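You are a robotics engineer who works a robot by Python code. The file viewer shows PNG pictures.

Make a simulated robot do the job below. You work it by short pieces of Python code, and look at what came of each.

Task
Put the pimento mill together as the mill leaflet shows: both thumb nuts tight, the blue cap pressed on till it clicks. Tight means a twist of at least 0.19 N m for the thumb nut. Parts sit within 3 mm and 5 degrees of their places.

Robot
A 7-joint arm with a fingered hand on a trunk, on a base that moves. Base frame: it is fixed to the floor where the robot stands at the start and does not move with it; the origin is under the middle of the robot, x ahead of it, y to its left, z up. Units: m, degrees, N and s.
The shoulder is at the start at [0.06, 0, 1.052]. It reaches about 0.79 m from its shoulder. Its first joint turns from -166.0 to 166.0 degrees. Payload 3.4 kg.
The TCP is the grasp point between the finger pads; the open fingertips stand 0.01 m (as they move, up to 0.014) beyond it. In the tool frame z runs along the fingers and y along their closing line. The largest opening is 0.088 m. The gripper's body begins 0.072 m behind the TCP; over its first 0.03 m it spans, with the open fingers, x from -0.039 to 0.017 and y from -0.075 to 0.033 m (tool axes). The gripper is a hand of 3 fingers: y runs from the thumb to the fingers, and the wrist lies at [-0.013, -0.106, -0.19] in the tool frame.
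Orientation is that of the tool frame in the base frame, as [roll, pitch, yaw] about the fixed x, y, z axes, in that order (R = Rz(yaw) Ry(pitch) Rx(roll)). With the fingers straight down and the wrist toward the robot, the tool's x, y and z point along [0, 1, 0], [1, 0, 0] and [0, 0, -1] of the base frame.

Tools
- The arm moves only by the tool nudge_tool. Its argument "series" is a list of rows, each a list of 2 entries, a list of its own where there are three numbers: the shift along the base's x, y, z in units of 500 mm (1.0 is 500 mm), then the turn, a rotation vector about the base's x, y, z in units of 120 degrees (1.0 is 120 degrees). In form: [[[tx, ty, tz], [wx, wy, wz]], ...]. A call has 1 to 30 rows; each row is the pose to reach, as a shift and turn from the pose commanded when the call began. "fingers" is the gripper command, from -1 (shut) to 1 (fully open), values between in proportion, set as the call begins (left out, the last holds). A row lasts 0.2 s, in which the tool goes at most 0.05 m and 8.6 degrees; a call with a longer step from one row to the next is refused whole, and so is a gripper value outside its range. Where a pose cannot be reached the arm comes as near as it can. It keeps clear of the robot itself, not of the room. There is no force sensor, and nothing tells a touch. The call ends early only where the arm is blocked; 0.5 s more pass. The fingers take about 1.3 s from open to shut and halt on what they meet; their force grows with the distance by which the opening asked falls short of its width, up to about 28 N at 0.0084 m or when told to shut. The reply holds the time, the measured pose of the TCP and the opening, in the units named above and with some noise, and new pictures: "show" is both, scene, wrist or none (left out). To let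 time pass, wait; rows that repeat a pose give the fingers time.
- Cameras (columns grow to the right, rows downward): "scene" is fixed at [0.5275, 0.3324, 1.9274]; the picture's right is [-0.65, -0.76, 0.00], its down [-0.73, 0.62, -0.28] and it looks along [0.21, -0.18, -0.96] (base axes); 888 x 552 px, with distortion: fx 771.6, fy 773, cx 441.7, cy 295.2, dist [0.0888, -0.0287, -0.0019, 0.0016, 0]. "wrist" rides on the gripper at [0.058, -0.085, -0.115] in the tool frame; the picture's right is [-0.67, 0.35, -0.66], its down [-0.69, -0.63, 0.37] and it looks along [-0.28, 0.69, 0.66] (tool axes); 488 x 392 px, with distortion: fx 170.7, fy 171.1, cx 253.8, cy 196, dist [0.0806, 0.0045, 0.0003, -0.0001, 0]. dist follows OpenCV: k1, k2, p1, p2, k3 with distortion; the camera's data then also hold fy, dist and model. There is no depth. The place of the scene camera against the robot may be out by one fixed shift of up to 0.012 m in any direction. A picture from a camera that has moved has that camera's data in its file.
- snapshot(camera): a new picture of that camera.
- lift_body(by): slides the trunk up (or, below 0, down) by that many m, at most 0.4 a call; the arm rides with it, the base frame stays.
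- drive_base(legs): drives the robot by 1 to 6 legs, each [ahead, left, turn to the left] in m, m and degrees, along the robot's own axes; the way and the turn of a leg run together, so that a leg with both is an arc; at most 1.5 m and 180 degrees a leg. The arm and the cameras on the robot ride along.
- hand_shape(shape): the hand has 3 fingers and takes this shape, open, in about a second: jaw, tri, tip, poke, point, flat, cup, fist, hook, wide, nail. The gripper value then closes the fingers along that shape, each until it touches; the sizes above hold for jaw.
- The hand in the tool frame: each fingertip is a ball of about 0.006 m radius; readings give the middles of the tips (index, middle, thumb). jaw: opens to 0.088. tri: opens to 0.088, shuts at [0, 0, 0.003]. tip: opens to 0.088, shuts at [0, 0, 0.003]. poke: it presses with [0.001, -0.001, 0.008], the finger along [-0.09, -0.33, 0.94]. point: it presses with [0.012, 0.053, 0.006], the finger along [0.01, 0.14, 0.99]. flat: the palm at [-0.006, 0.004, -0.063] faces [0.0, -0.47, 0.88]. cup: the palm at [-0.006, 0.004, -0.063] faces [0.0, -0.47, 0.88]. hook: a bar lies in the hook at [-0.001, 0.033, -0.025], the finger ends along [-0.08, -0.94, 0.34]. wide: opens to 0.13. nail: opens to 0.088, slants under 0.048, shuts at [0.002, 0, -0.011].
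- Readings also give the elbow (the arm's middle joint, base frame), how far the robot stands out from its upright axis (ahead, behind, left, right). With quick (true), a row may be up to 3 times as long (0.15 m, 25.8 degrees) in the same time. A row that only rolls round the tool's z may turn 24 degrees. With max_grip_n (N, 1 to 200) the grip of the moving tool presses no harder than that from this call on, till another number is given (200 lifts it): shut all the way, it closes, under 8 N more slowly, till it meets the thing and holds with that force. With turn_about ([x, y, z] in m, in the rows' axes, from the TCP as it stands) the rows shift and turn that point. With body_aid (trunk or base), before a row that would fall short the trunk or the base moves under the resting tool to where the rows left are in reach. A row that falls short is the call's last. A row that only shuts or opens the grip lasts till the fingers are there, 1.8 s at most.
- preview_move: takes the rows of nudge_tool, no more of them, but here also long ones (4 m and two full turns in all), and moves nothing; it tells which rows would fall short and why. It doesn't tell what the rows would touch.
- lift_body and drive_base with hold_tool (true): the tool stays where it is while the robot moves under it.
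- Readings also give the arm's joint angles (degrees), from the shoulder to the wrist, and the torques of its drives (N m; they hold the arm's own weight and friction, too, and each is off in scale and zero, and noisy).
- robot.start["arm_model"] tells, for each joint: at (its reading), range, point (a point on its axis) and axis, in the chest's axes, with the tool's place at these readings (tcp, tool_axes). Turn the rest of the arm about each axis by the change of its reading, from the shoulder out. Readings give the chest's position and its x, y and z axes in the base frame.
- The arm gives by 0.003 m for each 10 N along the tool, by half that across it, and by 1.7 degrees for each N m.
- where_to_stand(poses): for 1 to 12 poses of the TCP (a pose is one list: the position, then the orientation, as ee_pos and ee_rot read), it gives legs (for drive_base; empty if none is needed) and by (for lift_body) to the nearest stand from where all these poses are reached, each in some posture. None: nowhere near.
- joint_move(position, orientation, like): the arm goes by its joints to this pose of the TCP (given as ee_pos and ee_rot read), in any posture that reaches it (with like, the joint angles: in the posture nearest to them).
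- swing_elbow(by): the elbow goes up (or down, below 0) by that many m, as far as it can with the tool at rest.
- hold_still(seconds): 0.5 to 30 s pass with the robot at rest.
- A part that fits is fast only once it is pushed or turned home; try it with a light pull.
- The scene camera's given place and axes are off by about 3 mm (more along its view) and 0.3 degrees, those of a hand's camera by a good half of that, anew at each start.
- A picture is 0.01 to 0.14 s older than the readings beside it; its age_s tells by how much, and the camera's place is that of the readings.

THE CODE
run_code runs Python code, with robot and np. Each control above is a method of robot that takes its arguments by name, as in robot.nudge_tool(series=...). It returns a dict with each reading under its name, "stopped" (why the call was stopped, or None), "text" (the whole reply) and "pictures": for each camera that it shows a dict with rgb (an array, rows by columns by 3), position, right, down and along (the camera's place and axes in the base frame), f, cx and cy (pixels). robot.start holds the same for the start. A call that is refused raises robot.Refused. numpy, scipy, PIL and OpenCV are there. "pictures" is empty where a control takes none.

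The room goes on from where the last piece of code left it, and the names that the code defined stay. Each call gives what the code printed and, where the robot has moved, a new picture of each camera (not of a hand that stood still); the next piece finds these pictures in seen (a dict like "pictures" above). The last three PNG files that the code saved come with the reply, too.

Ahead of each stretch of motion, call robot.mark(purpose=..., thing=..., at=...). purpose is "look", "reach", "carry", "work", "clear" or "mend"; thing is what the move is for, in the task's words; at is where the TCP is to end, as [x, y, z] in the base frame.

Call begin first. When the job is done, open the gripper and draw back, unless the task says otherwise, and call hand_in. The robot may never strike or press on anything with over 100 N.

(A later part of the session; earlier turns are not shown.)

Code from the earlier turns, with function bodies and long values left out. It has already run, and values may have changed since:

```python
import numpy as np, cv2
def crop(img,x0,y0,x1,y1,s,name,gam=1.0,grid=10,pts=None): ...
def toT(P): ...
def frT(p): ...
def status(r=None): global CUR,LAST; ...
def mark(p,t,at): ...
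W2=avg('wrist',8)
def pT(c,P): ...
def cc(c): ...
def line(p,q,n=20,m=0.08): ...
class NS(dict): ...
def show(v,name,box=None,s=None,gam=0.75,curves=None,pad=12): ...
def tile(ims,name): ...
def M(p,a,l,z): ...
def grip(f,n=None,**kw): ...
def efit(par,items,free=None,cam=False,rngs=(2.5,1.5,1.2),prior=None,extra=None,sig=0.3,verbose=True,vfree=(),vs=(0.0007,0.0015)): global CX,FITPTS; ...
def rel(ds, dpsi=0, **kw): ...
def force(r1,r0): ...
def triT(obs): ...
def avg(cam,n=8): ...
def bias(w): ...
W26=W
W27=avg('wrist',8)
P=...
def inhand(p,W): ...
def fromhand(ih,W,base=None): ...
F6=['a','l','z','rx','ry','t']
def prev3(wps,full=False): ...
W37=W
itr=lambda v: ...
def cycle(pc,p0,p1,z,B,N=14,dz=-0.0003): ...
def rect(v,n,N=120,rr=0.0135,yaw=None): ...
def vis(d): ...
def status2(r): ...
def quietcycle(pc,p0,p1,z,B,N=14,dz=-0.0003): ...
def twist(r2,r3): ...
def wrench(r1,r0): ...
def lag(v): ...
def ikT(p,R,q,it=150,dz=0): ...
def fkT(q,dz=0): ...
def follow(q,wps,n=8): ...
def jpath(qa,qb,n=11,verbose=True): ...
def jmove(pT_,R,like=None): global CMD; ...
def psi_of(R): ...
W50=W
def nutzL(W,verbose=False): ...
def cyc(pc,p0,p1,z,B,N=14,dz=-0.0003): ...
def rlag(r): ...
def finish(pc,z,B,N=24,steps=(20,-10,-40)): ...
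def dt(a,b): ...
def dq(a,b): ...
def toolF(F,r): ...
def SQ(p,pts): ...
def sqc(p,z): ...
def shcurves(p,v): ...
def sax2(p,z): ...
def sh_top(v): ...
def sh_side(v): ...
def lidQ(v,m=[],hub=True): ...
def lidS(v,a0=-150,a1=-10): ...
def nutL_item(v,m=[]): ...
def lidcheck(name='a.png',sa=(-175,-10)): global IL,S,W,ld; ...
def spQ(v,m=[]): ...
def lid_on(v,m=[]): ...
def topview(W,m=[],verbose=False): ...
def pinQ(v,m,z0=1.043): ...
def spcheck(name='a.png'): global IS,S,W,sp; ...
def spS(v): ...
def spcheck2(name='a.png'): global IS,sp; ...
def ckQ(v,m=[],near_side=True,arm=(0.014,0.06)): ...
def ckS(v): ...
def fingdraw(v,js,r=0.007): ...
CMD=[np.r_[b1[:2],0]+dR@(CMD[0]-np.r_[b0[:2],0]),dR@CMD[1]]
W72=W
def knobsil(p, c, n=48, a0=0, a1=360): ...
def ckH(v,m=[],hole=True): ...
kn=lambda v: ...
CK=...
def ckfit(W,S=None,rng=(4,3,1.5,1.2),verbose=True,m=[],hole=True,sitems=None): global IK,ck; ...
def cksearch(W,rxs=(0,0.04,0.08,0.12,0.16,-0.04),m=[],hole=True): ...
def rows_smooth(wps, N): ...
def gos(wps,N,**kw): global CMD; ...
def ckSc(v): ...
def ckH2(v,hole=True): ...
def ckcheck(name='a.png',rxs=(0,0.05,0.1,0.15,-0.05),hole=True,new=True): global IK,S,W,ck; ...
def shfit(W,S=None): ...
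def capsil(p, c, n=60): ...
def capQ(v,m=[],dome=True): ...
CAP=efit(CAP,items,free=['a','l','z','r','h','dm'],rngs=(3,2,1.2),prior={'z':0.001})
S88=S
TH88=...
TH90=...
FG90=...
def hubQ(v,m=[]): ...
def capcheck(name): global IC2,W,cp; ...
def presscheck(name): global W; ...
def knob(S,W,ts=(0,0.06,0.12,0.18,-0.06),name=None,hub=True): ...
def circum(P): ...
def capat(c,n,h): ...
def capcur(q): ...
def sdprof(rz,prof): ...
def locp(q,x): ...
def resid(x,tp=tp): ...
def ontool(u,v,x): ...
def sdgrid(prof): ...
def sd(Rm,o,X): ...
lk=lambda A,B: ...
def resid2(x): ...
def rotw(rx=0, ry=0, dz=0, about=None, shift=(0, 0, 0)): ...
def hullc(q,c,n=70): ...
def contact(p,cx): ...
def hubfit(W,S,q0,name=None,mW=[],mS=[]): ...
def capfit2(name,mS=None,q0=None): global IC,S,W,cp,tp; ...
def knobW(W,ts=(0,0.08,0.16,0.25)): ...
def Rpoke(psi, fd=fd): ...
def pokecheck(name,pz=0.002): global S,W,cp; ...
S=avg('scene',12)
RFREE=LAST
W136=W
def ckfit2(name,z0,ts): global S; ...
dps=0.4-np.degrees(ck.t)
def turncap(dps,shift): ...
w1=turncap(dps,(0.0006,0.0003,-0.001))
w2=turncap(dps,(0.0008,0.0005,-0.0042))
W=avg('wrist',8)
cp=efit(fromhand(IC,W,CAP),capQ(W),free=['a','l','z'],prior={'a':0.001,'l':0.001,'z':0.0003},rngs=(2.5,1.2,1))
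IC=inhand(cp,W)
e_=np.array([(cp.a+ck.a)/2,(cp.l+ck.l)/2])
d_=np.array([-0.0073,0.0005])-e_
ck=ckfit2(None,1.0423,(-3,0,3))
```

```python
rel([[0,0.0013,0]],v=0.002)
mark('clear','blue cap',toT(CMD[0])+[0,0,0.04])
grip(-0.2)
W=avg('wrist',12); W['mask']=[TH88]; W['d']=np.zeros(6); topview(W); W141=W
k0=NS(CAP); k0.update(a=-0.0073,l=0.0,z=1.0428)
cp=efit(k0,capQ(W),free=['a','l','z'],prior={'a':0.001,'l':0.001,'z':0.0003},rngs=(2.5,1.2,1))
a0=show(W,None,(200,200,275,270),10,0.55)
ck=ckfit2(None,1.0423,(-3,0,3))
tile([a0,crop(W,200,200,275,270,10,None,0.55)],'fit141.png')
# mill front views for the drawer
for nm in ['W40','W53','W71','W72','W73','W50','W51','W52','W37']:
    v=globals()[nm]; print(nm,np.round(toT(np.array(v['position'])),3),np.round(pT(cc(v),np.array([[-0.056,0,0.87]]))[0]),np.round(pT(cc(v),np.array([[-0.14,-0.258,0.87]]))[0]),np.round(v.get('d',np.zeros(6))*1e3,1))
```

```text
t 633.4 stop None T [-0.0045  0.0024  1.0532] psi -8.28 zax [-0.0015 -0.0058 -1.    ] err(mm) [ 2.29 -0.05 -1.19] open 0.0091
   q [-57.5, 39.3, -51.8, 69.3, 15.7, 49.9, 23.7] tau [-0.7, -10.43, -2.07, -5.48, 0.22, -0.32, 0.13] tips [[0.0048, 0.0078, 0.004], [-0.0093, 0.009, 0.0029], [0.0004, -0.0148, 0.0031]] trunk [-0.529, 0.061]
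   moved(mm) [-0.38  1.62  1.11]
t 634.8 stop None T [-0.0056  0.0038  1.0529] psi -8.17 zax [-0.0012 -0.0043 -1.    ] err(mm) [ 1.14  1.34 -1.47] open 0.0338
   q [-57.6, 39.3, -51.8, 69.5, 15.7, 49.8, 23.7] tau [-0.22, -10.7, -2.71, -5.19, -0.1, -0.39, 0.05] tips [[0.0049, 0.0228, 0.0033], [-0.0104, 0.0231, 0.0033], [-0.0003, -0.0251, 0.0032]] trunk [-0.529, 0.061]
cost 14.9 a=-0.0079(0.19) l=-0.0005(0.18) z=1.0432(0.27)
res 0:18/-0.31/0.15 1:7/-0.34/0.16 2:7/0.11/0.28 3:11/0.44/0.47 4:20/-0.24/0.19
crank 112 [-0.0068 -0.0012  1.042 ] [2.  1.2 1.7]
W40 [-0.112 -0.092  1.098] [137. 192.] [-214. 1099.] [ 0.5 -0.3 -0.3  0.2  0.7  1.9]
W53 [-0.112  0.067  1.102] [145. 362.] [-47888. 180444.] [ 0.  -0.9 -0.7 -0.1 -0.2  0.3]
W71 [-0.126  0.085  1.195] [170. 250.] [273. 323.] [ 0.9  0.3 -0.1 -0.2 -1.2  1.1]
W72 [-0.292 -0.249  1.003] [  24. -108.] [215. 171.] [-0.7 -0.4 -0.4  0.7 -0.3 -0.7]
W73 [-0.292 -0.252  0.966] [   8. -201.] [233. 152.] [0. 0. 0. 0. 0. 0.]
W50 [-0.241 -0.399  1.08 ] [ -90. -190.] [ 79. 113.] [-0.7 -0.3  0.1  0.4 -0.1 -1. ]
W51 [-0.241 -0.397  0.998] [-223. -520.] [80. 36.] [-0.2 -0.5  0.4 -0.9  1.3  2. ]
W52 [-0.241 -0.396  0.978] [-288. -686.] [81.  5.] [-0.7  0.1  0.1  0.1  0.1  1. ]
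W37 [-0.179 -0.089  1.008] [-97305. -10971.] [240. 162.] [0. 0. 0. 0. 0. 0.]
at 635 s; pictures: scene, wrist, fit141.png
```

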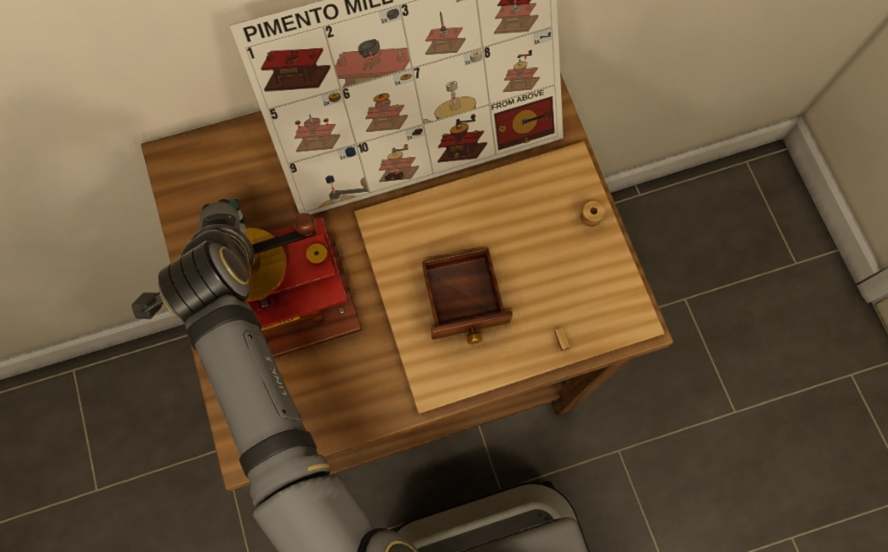

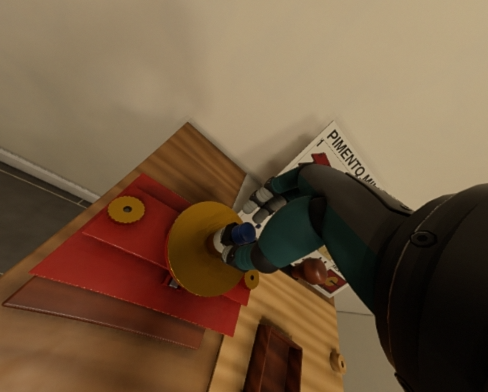

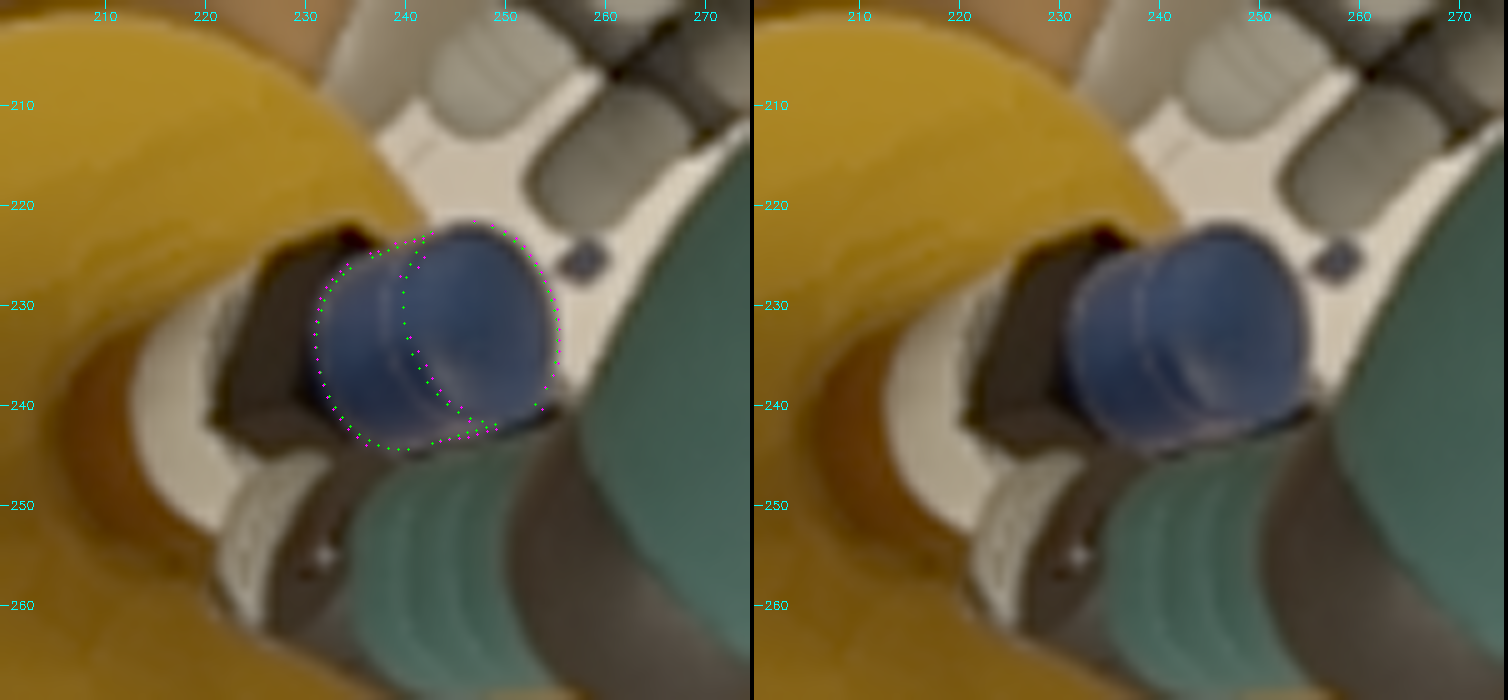

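```python
fp=np.array([-0.056,0,0.868]); cand=[]
for nm in sorted([k for k in globals() if len(k)<5 and k[0]=='W' and k[1:].isdigit()],key=lambda k:int(k[1:])):
    v=globals()[nm]
    if not isinstance(v,dict) or 'rgb' not in v: continue
    C_=toT(np.array(v['position'])); d=C_-fp
    if (frT(fp)-np.array(v['position']))@np.array(v['along'])/np.linalg.norm(d)<0.4: continue
    uv=pT(cc(v),fp[None])[0]
    ang=np.degrees(np.arctan2(-d[0],d[2]))
    if 10<uv[0]<478 and 10<uv[1]<382 and ang>16: print(nm,np.round(C_,3),np.round(uv),round(np.linalg.norm(d),3),round(ang)); cand.append(nm)
tile([crop(S88,160,270,380,390,8,None,0.55)],'d1.png')
```

```text
W1 [-0.316  0.205  1.272] [241. 238.] 0.522 33
W2 [-0.217 -0.032  1.146] [149. 176.] 0.323 30
W25 [-0.11   0.106  1.053] [371. 301.] 0.22 16
W26 [-0.112  0.106  1.05 ] [369. 299.] 0.218 17
W27 [-0.154  0.113  1.062] [330. 301.] 0.245 27
at 635 s; pictures: d1.png
```

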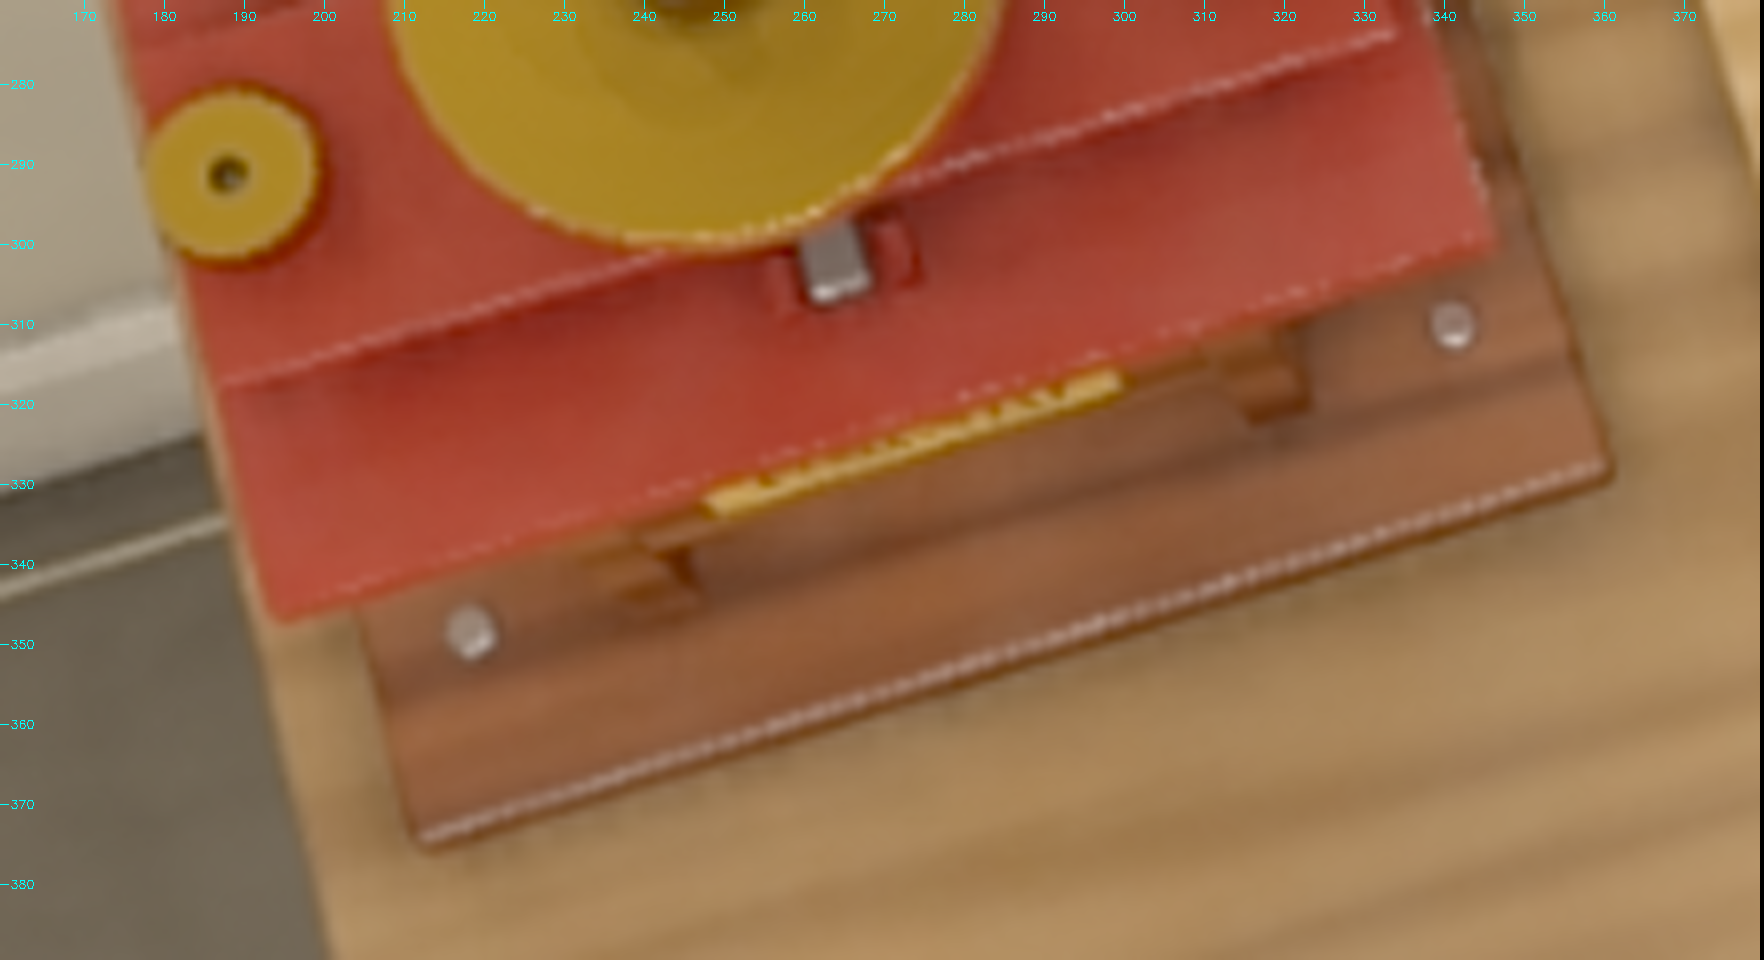

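```python
tile([crop(W2,90,100,230,260,7,None,0.5),crop(W27,230,200,420,390,5,None,0.5)],'d2.png')
tile([crop(S88,360,110,560,200,9,None,0.7)],'d3.png')
print({k:round(float(v),4) for k,v in P.items()})
```

```text
{'ma': -0.0076, 'ml': 0.0007, 'mt': 0.0066, 'zr': 0.9338, 'ha': 0.0619, 'hl': 0.104, 'tk': 0.0, 'rh': 0.0224, 'sl': 0.0852, 'rb': 0.0107, 'hb': 0.0135, 'ra': -0.1062, 'rl': -0.3701, 'rz': 0.869, 'ro': 0.0285, 'ri': 0.0214, 'zt': 0.848, 'n1a': -0.205, 'n1l': -0.1905, 'n2a': -0.1454, 'n2l': -0.4405, 'nz': 0.8628, 'nr': 0.0135, 'la': 0.029, 'll': -0.4192, 'lz': 0.8508, 'lr': 0.0479, 'pa': 0.0287, 'pl': -0.2592, 'pt': 0.0063, 'pz': 0.852, 'pw': 0.0296, 'ph': 0.099, 'hz': 0.8969, 'hr': 0.0461, 'tk2': 0.0097, 'sr': 0.003, 'sa': -0.091, 'sl2': -0.44, 'sz': 0.8605, 'sr2': 0.012, 'sh': 0.0053, 'ca': -0.0975, 'cl': -0.49, 'cz': 0.866, 'cr': 0.009, 'hh': 0.0056, 'ho': 0.012, 'hhz': 0.8964, 'ph2': 0.0852, 'pr': 0.0038, 'ga': -0.008, 'gl': 0.0007, 'gz': 0.9473, 'gri': 0.0211, 'gro': 0.028, 'st': 0.96, 'hb2': 0.013, 'pb': 0.0195, 'pk': 0.0019, 'hw': 0.0034}
at 635 s; pictures: d2.png, d3.png
```

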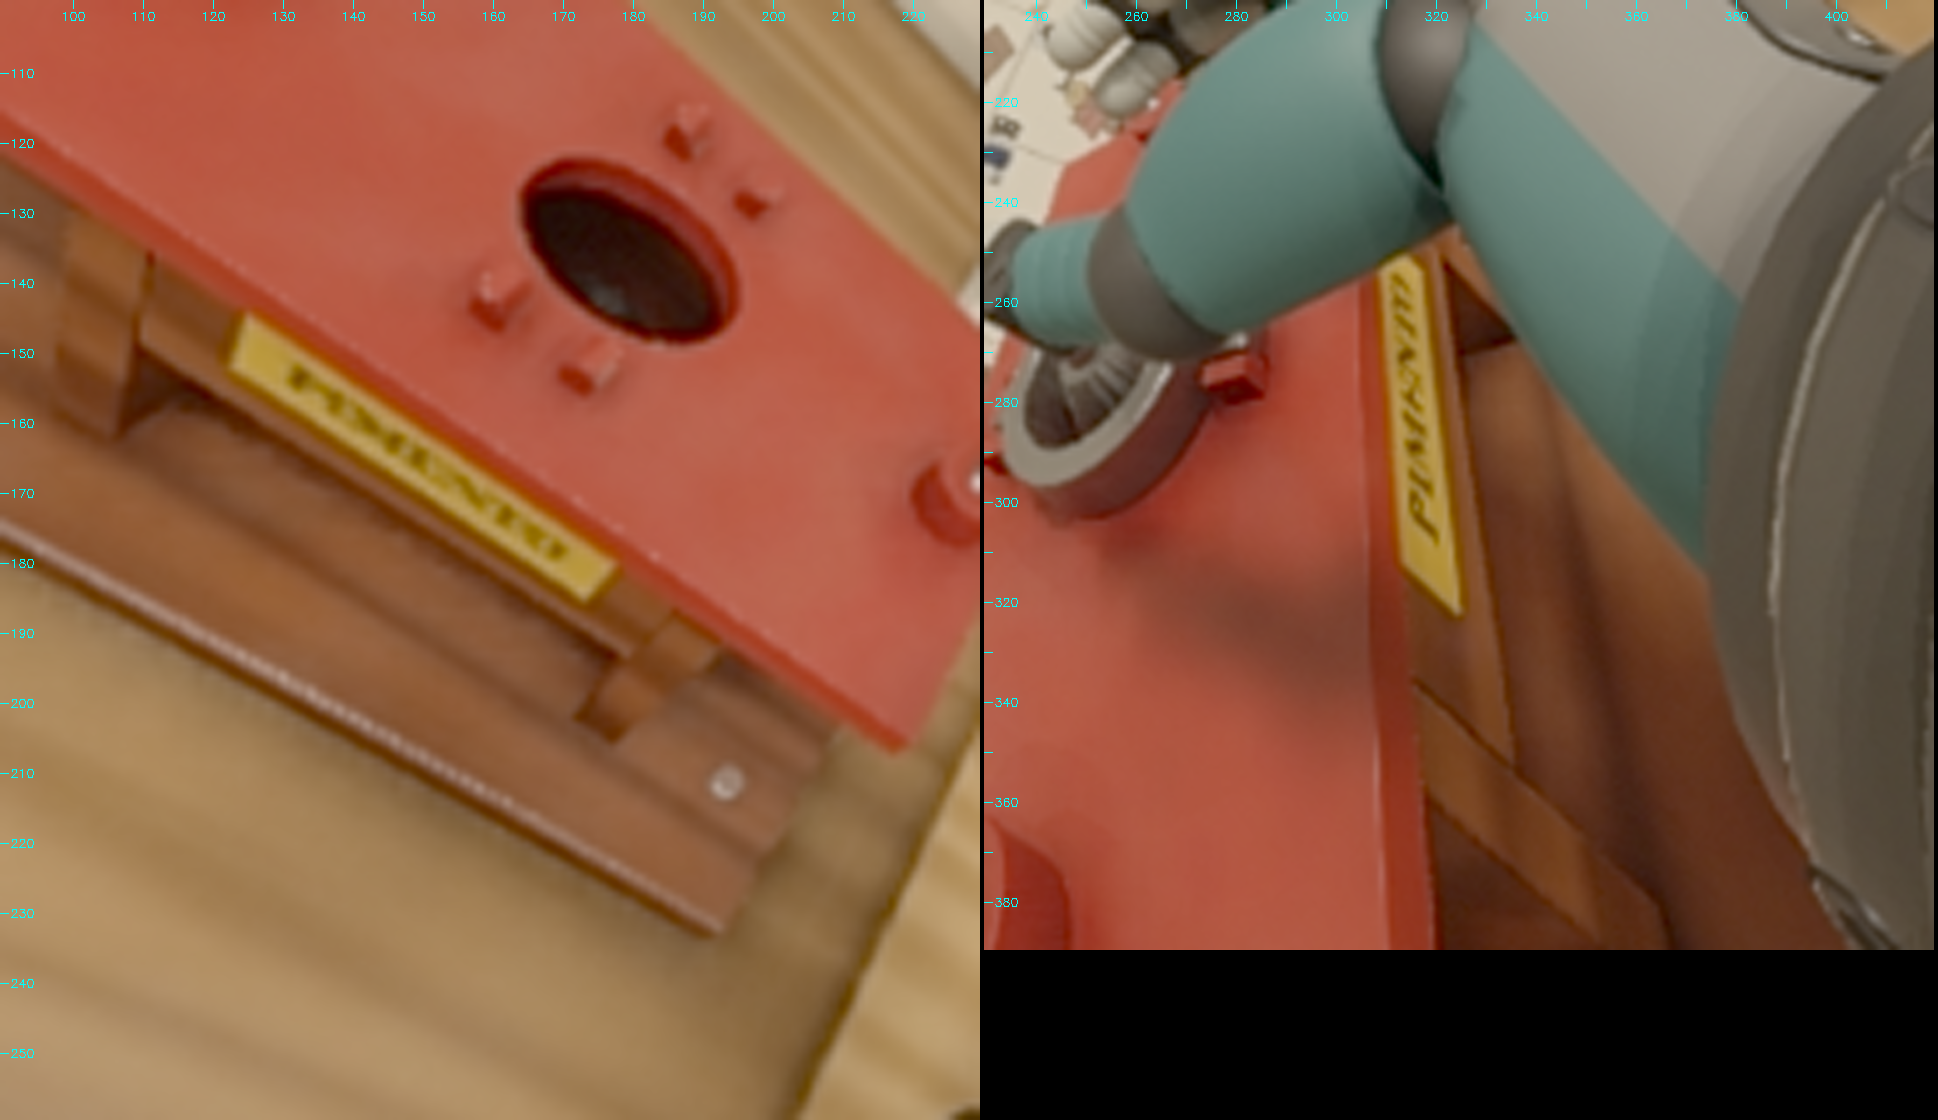

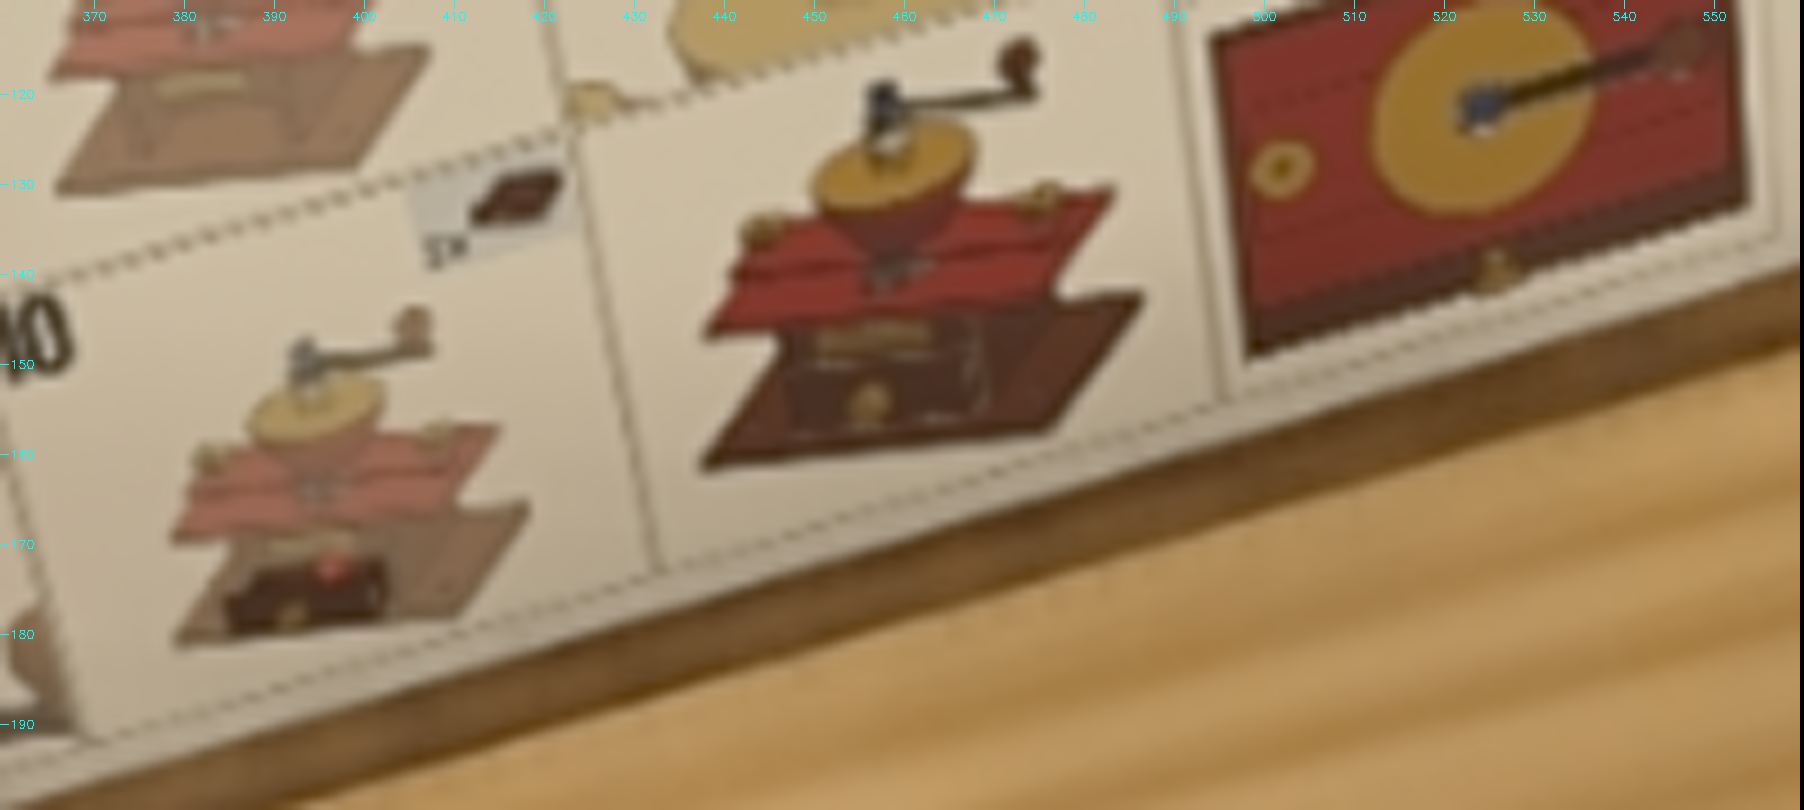

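```python
for nm,ob in dict(LJb=[(W2,106.5,162),(S88,247,345.5)],LL=[(W2,109.5,149),(S88,241,338.5),(W27,336,354.5)],RJb=[(W2,171.7,202),(S88,315.5,322.5)],RJo=[(W2,177.5,205.5),(S88,323,320.5)],LR=[(W2,179.5,193.5),(S88,311.5,315.5)],BR=[(W2,192,232.5),(S88,360.5,328)]).items():
    p_,e_=triT(ob); print(nm,np.round(p_,4),np.round(np.ravel(e_),1))
```

```text
LJb [-0.0686  0.0494  0.859 ] [-1.  -0.3  0.6 -0.5]
LL [-0.0652  0.0502  0.8886] [-0.2 -0.4  0.2 -0.2  0.6  0.2]
RJb [-0.0649 -0.05    0.8532] [-0.1 -0.3  0.4  0.1]
RJo [-0.0657 -0.0609  0.855 ] [-0.1 -0.2  0.2  0.1]
LR [-0.0629 -0.0497  0.8868] [-0.  -0.1  0.1  0. ]
BR [-0.0904 -0.1085  0.8471] [ 0. -0.  0.  0.]
at 635 s; pictures: none, as the robot has not moved
```

```python
OP=NS(ma=P.ma,ml=P.ml,mt=P.mt,af=-0.0555,wi=0.050,wo=0.061,zb=0.849,zl=0.887,ab=-0.083,wb=0.109,dl=0.0,zt=0.837)
def opE(p):
    m=lambda a,l,z:np.array(M(p,a,l+p.dl,z))
    return dict(li=(m(p.af,p.wi,p.zb),m(p.af,p.wi,p.zl)),ri=(m(p.af,-p.wi,p.zb),m(p.af,-p.wi,p.zl)),lo=(m(p.af,p.wo,p.zb),m(p.af,p.wo,0.905)),ro=(m(p.af,-p.wo,p.zb),m(p.af,-p.wo,0.905)),
      lin=(m(p.af,p.wi,p.zl),m(p.af,-p.wi,p.zl)),lf=(m(p.af,p.wi,p.zb),m(p.af+0.02,p.wi,p.zb)),rf=(m(p.af,-p.wi,p.zb),m(p.af+0.02,-p.wi,p.zb)),
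      lb=(m(p.af,p.wi,p.zb),m(p.af,p.wo,p.zb)),rb=(m(p.af,-p.wi,p.zb),m(p.af,-p.wo,p.zb)),bf=(m(p.ab,p.wb,p.zb),m(p.ab,-p.wb,p.zb)),bb=(m(p.ab,p.wb,p.zt),m(p.ab,-p.wb,p.zt)),
      br=(m(p.ab,-p.wb,p.zb),m(p.ab+0.04,-p.wb,p.zb)),bl=(m(p.ab,p.wb,p.zb),m(p.ab+0.03,p.wb,p.zb)))
def opcur(p): return [line(*e,14,0) for e in opE(p).values()]
for v in (W2,W27,W26): print(v.get('d'))
tile([show(W2,None,(85,125,215,245),8,0.5,curves=opcur(OP)),show(W27,None,(290,230,420,392),6,0.5,curves=opcur(OP))],'d4.png')
tile([show(S88,None,(195,295,370,385),10,0.55,curves=opcur(OP))],'d5.png')
```

```text
[-0.0003  0.0001  0.0005  0.0007 -0.0013  0.0016]
[ 0.0007  0.0016 -0.0009 -0.0001 -0.0035 -0.0001]
[ 0.0011  0.0001  0.0007  0.0002 -0.0003 -0.0001]
at 635 s; pictures: d4.png, d5.png
```

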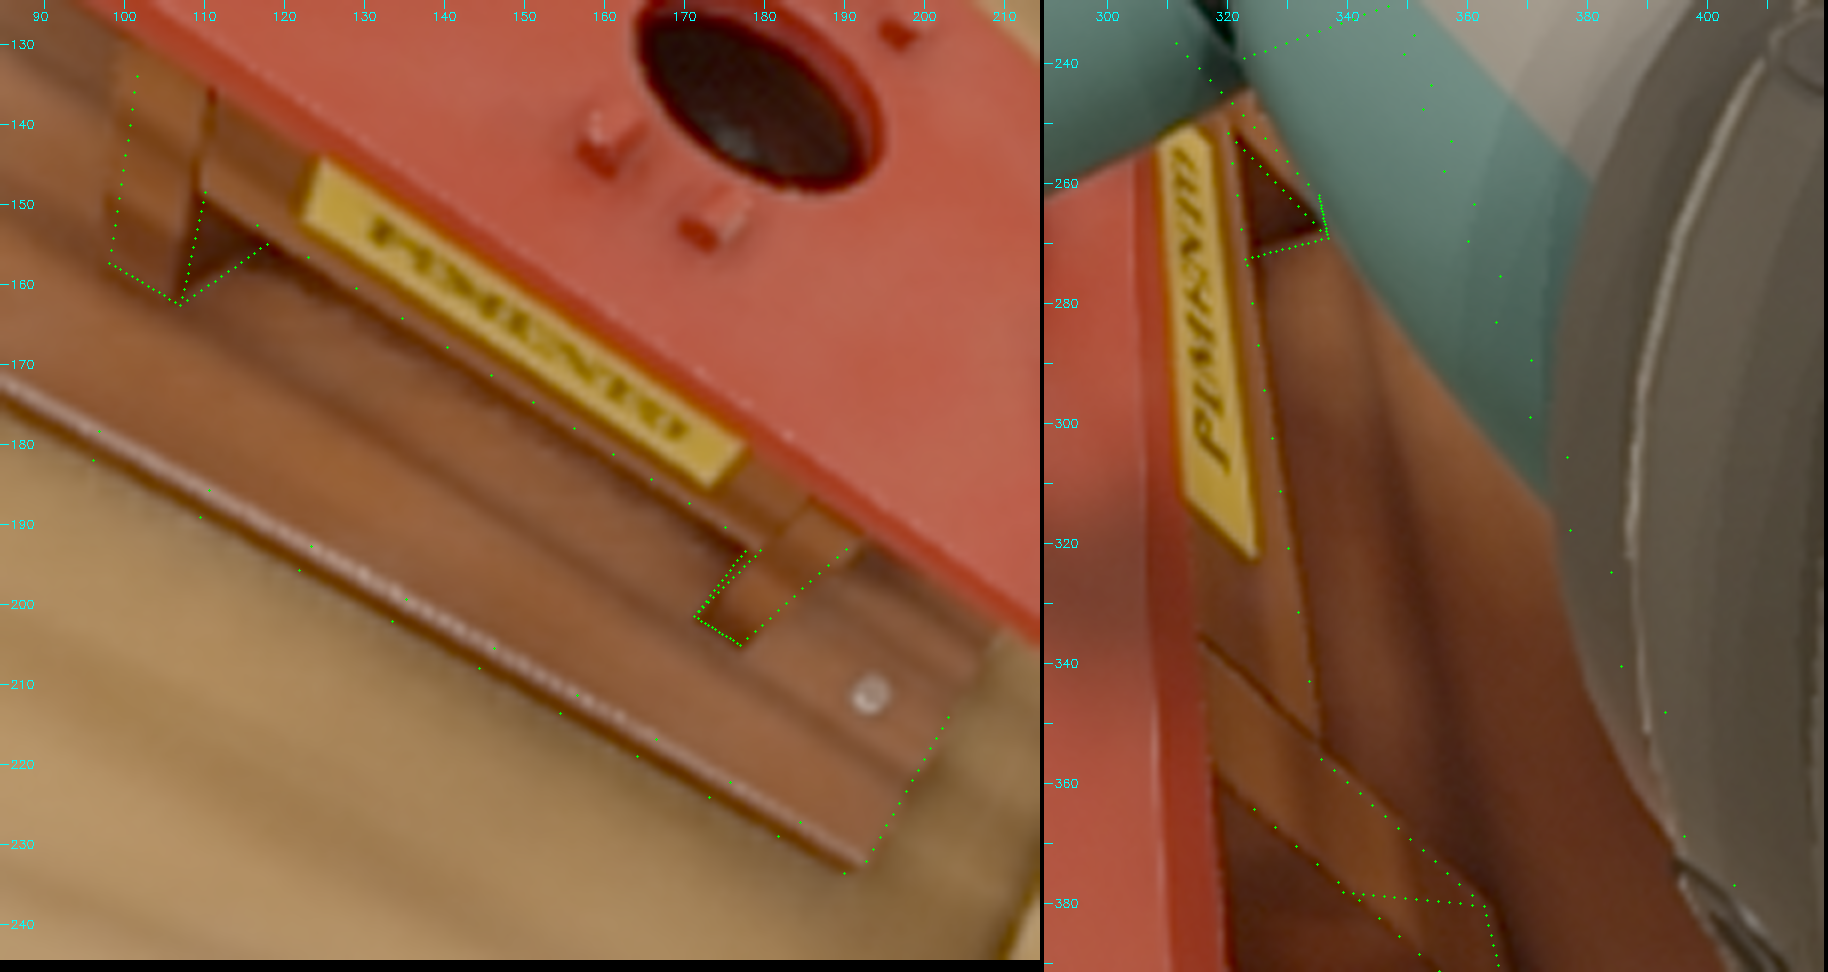

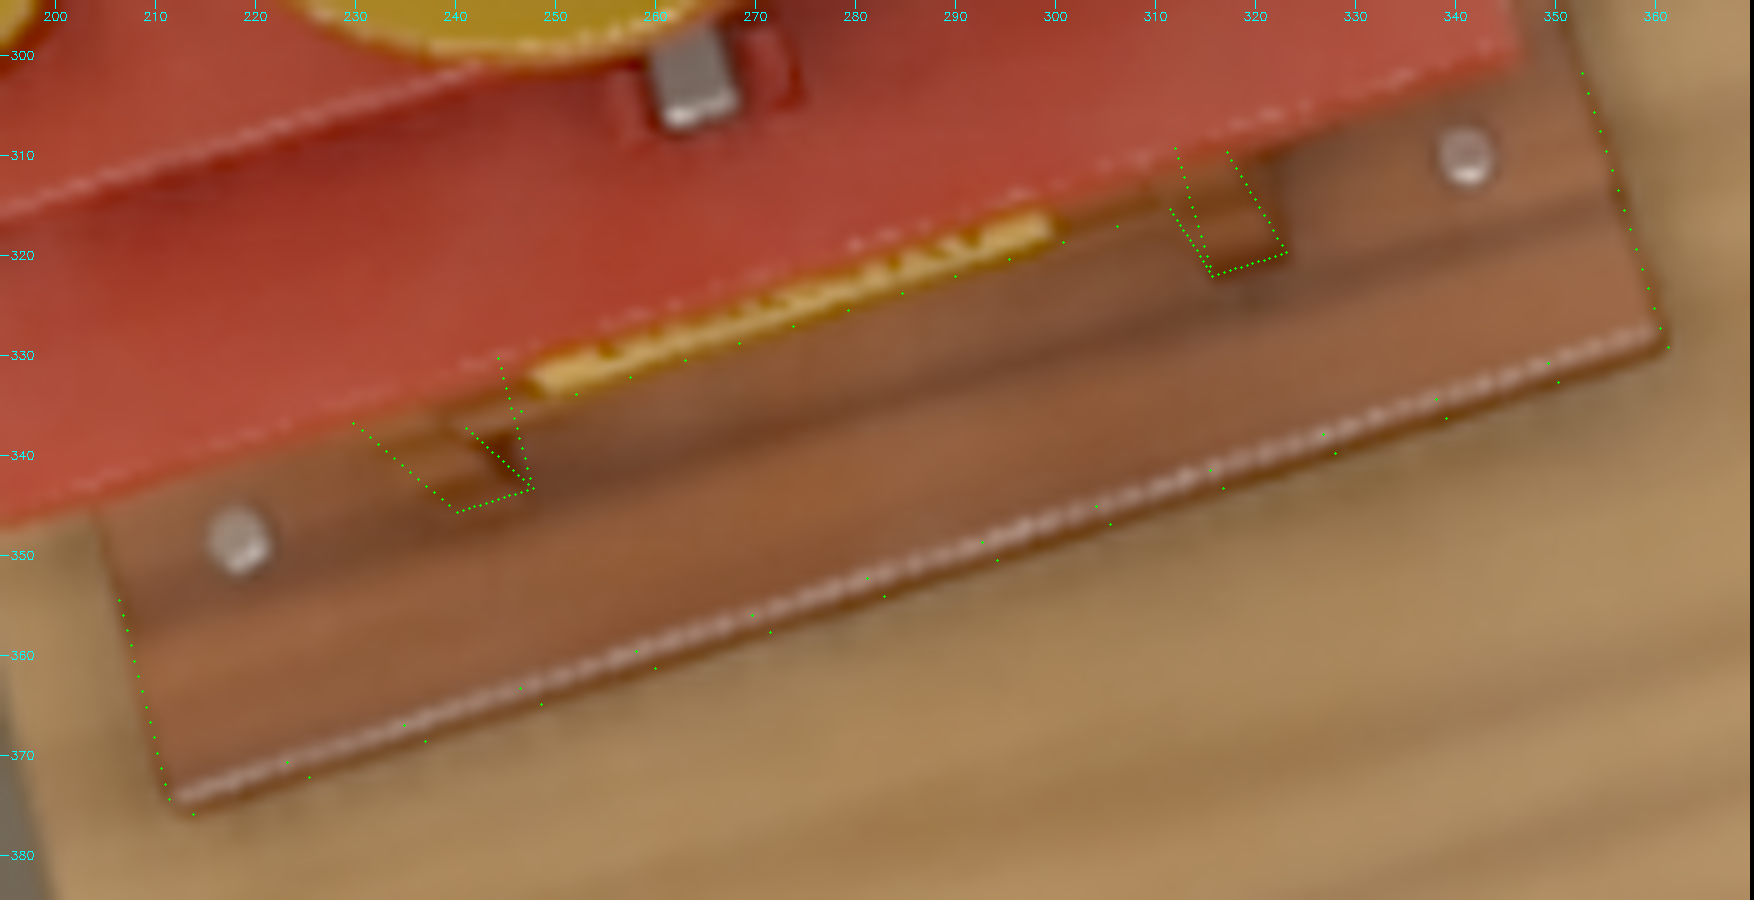

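```python
def opI(v,keys,**o): return [(v,lambda p,c,k=k:line(*opE(p)[k],12,0.12),{'minG':1.5,**o}) for k in keys]
W2['mask']=[]; S88['mask']=[]; W27['mask']=[np.array([(250,200),(323,243),(338,270),(376,318),(380,360),(400,392),(488,392),(488,150)],float)]
its=opI(W2,['li','lin','lf','ri','rb','br','bb'])+opI(W27,['li','lin','rf','ri','lo'])+opI(S88,['li','rb','br','bl','bb'])+opI(W2,['bf'],w=0.3)+opI(S88,['bf'],w=0.3)
OP=efit(OP,its,free=['af','wi','wo','zb','zl','ab','wb','dl'],rngs=(2,1.5,1),prior={'zb':0.002})
tile([show(W2,None,(85,125,215,245),8,0.5),show(W27,None,(290,230,420,392),6,0.5)],'d6.png')
tile([crop(S88,410,235,525,355,8,None,0.5),crop(W37,170,90,330,250,6,None,0.45)],'d7.png')
tile([crop(W72,150,100,290,240,7,None,0.45),crop(W50,0,30,190,190,5,None,0.45)],'d8.png')
```

```text
cost 58.0 af=-0.0577(0.09) wi=0.0504(0.09) wo=0.0617(0.12) zb=0.8507(0.26) zl=0.8899(0.23) ab=-0.0810(0.13) wb=0.1093(0.13) dl=0.0002(0.08)
res 0:12/-0.07/0.10 1:12/-0.07/0.04 2:11/-0.22/0.09 3:12/0.04/0.34 4:12/0.12/0.06 5:12/0.14/0.46 6:8/0.99/0.07 7:11/0.02/0.10 8:12/0.06/0.14 9:12/-0.09/0.09 10:11/-0.11/0.08 11:7/-0.00/0.12 12:12/0.09/0.14 13:12/0.04/0.12 14:12/0.03/0.75 15:12/0.13/0.17 16:12/-0.14/0.07 17:4/-0.84/0.03 18:9/-0.85/0.06
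at 635 s; pictures: d6.png, d7.png, d8.png
```

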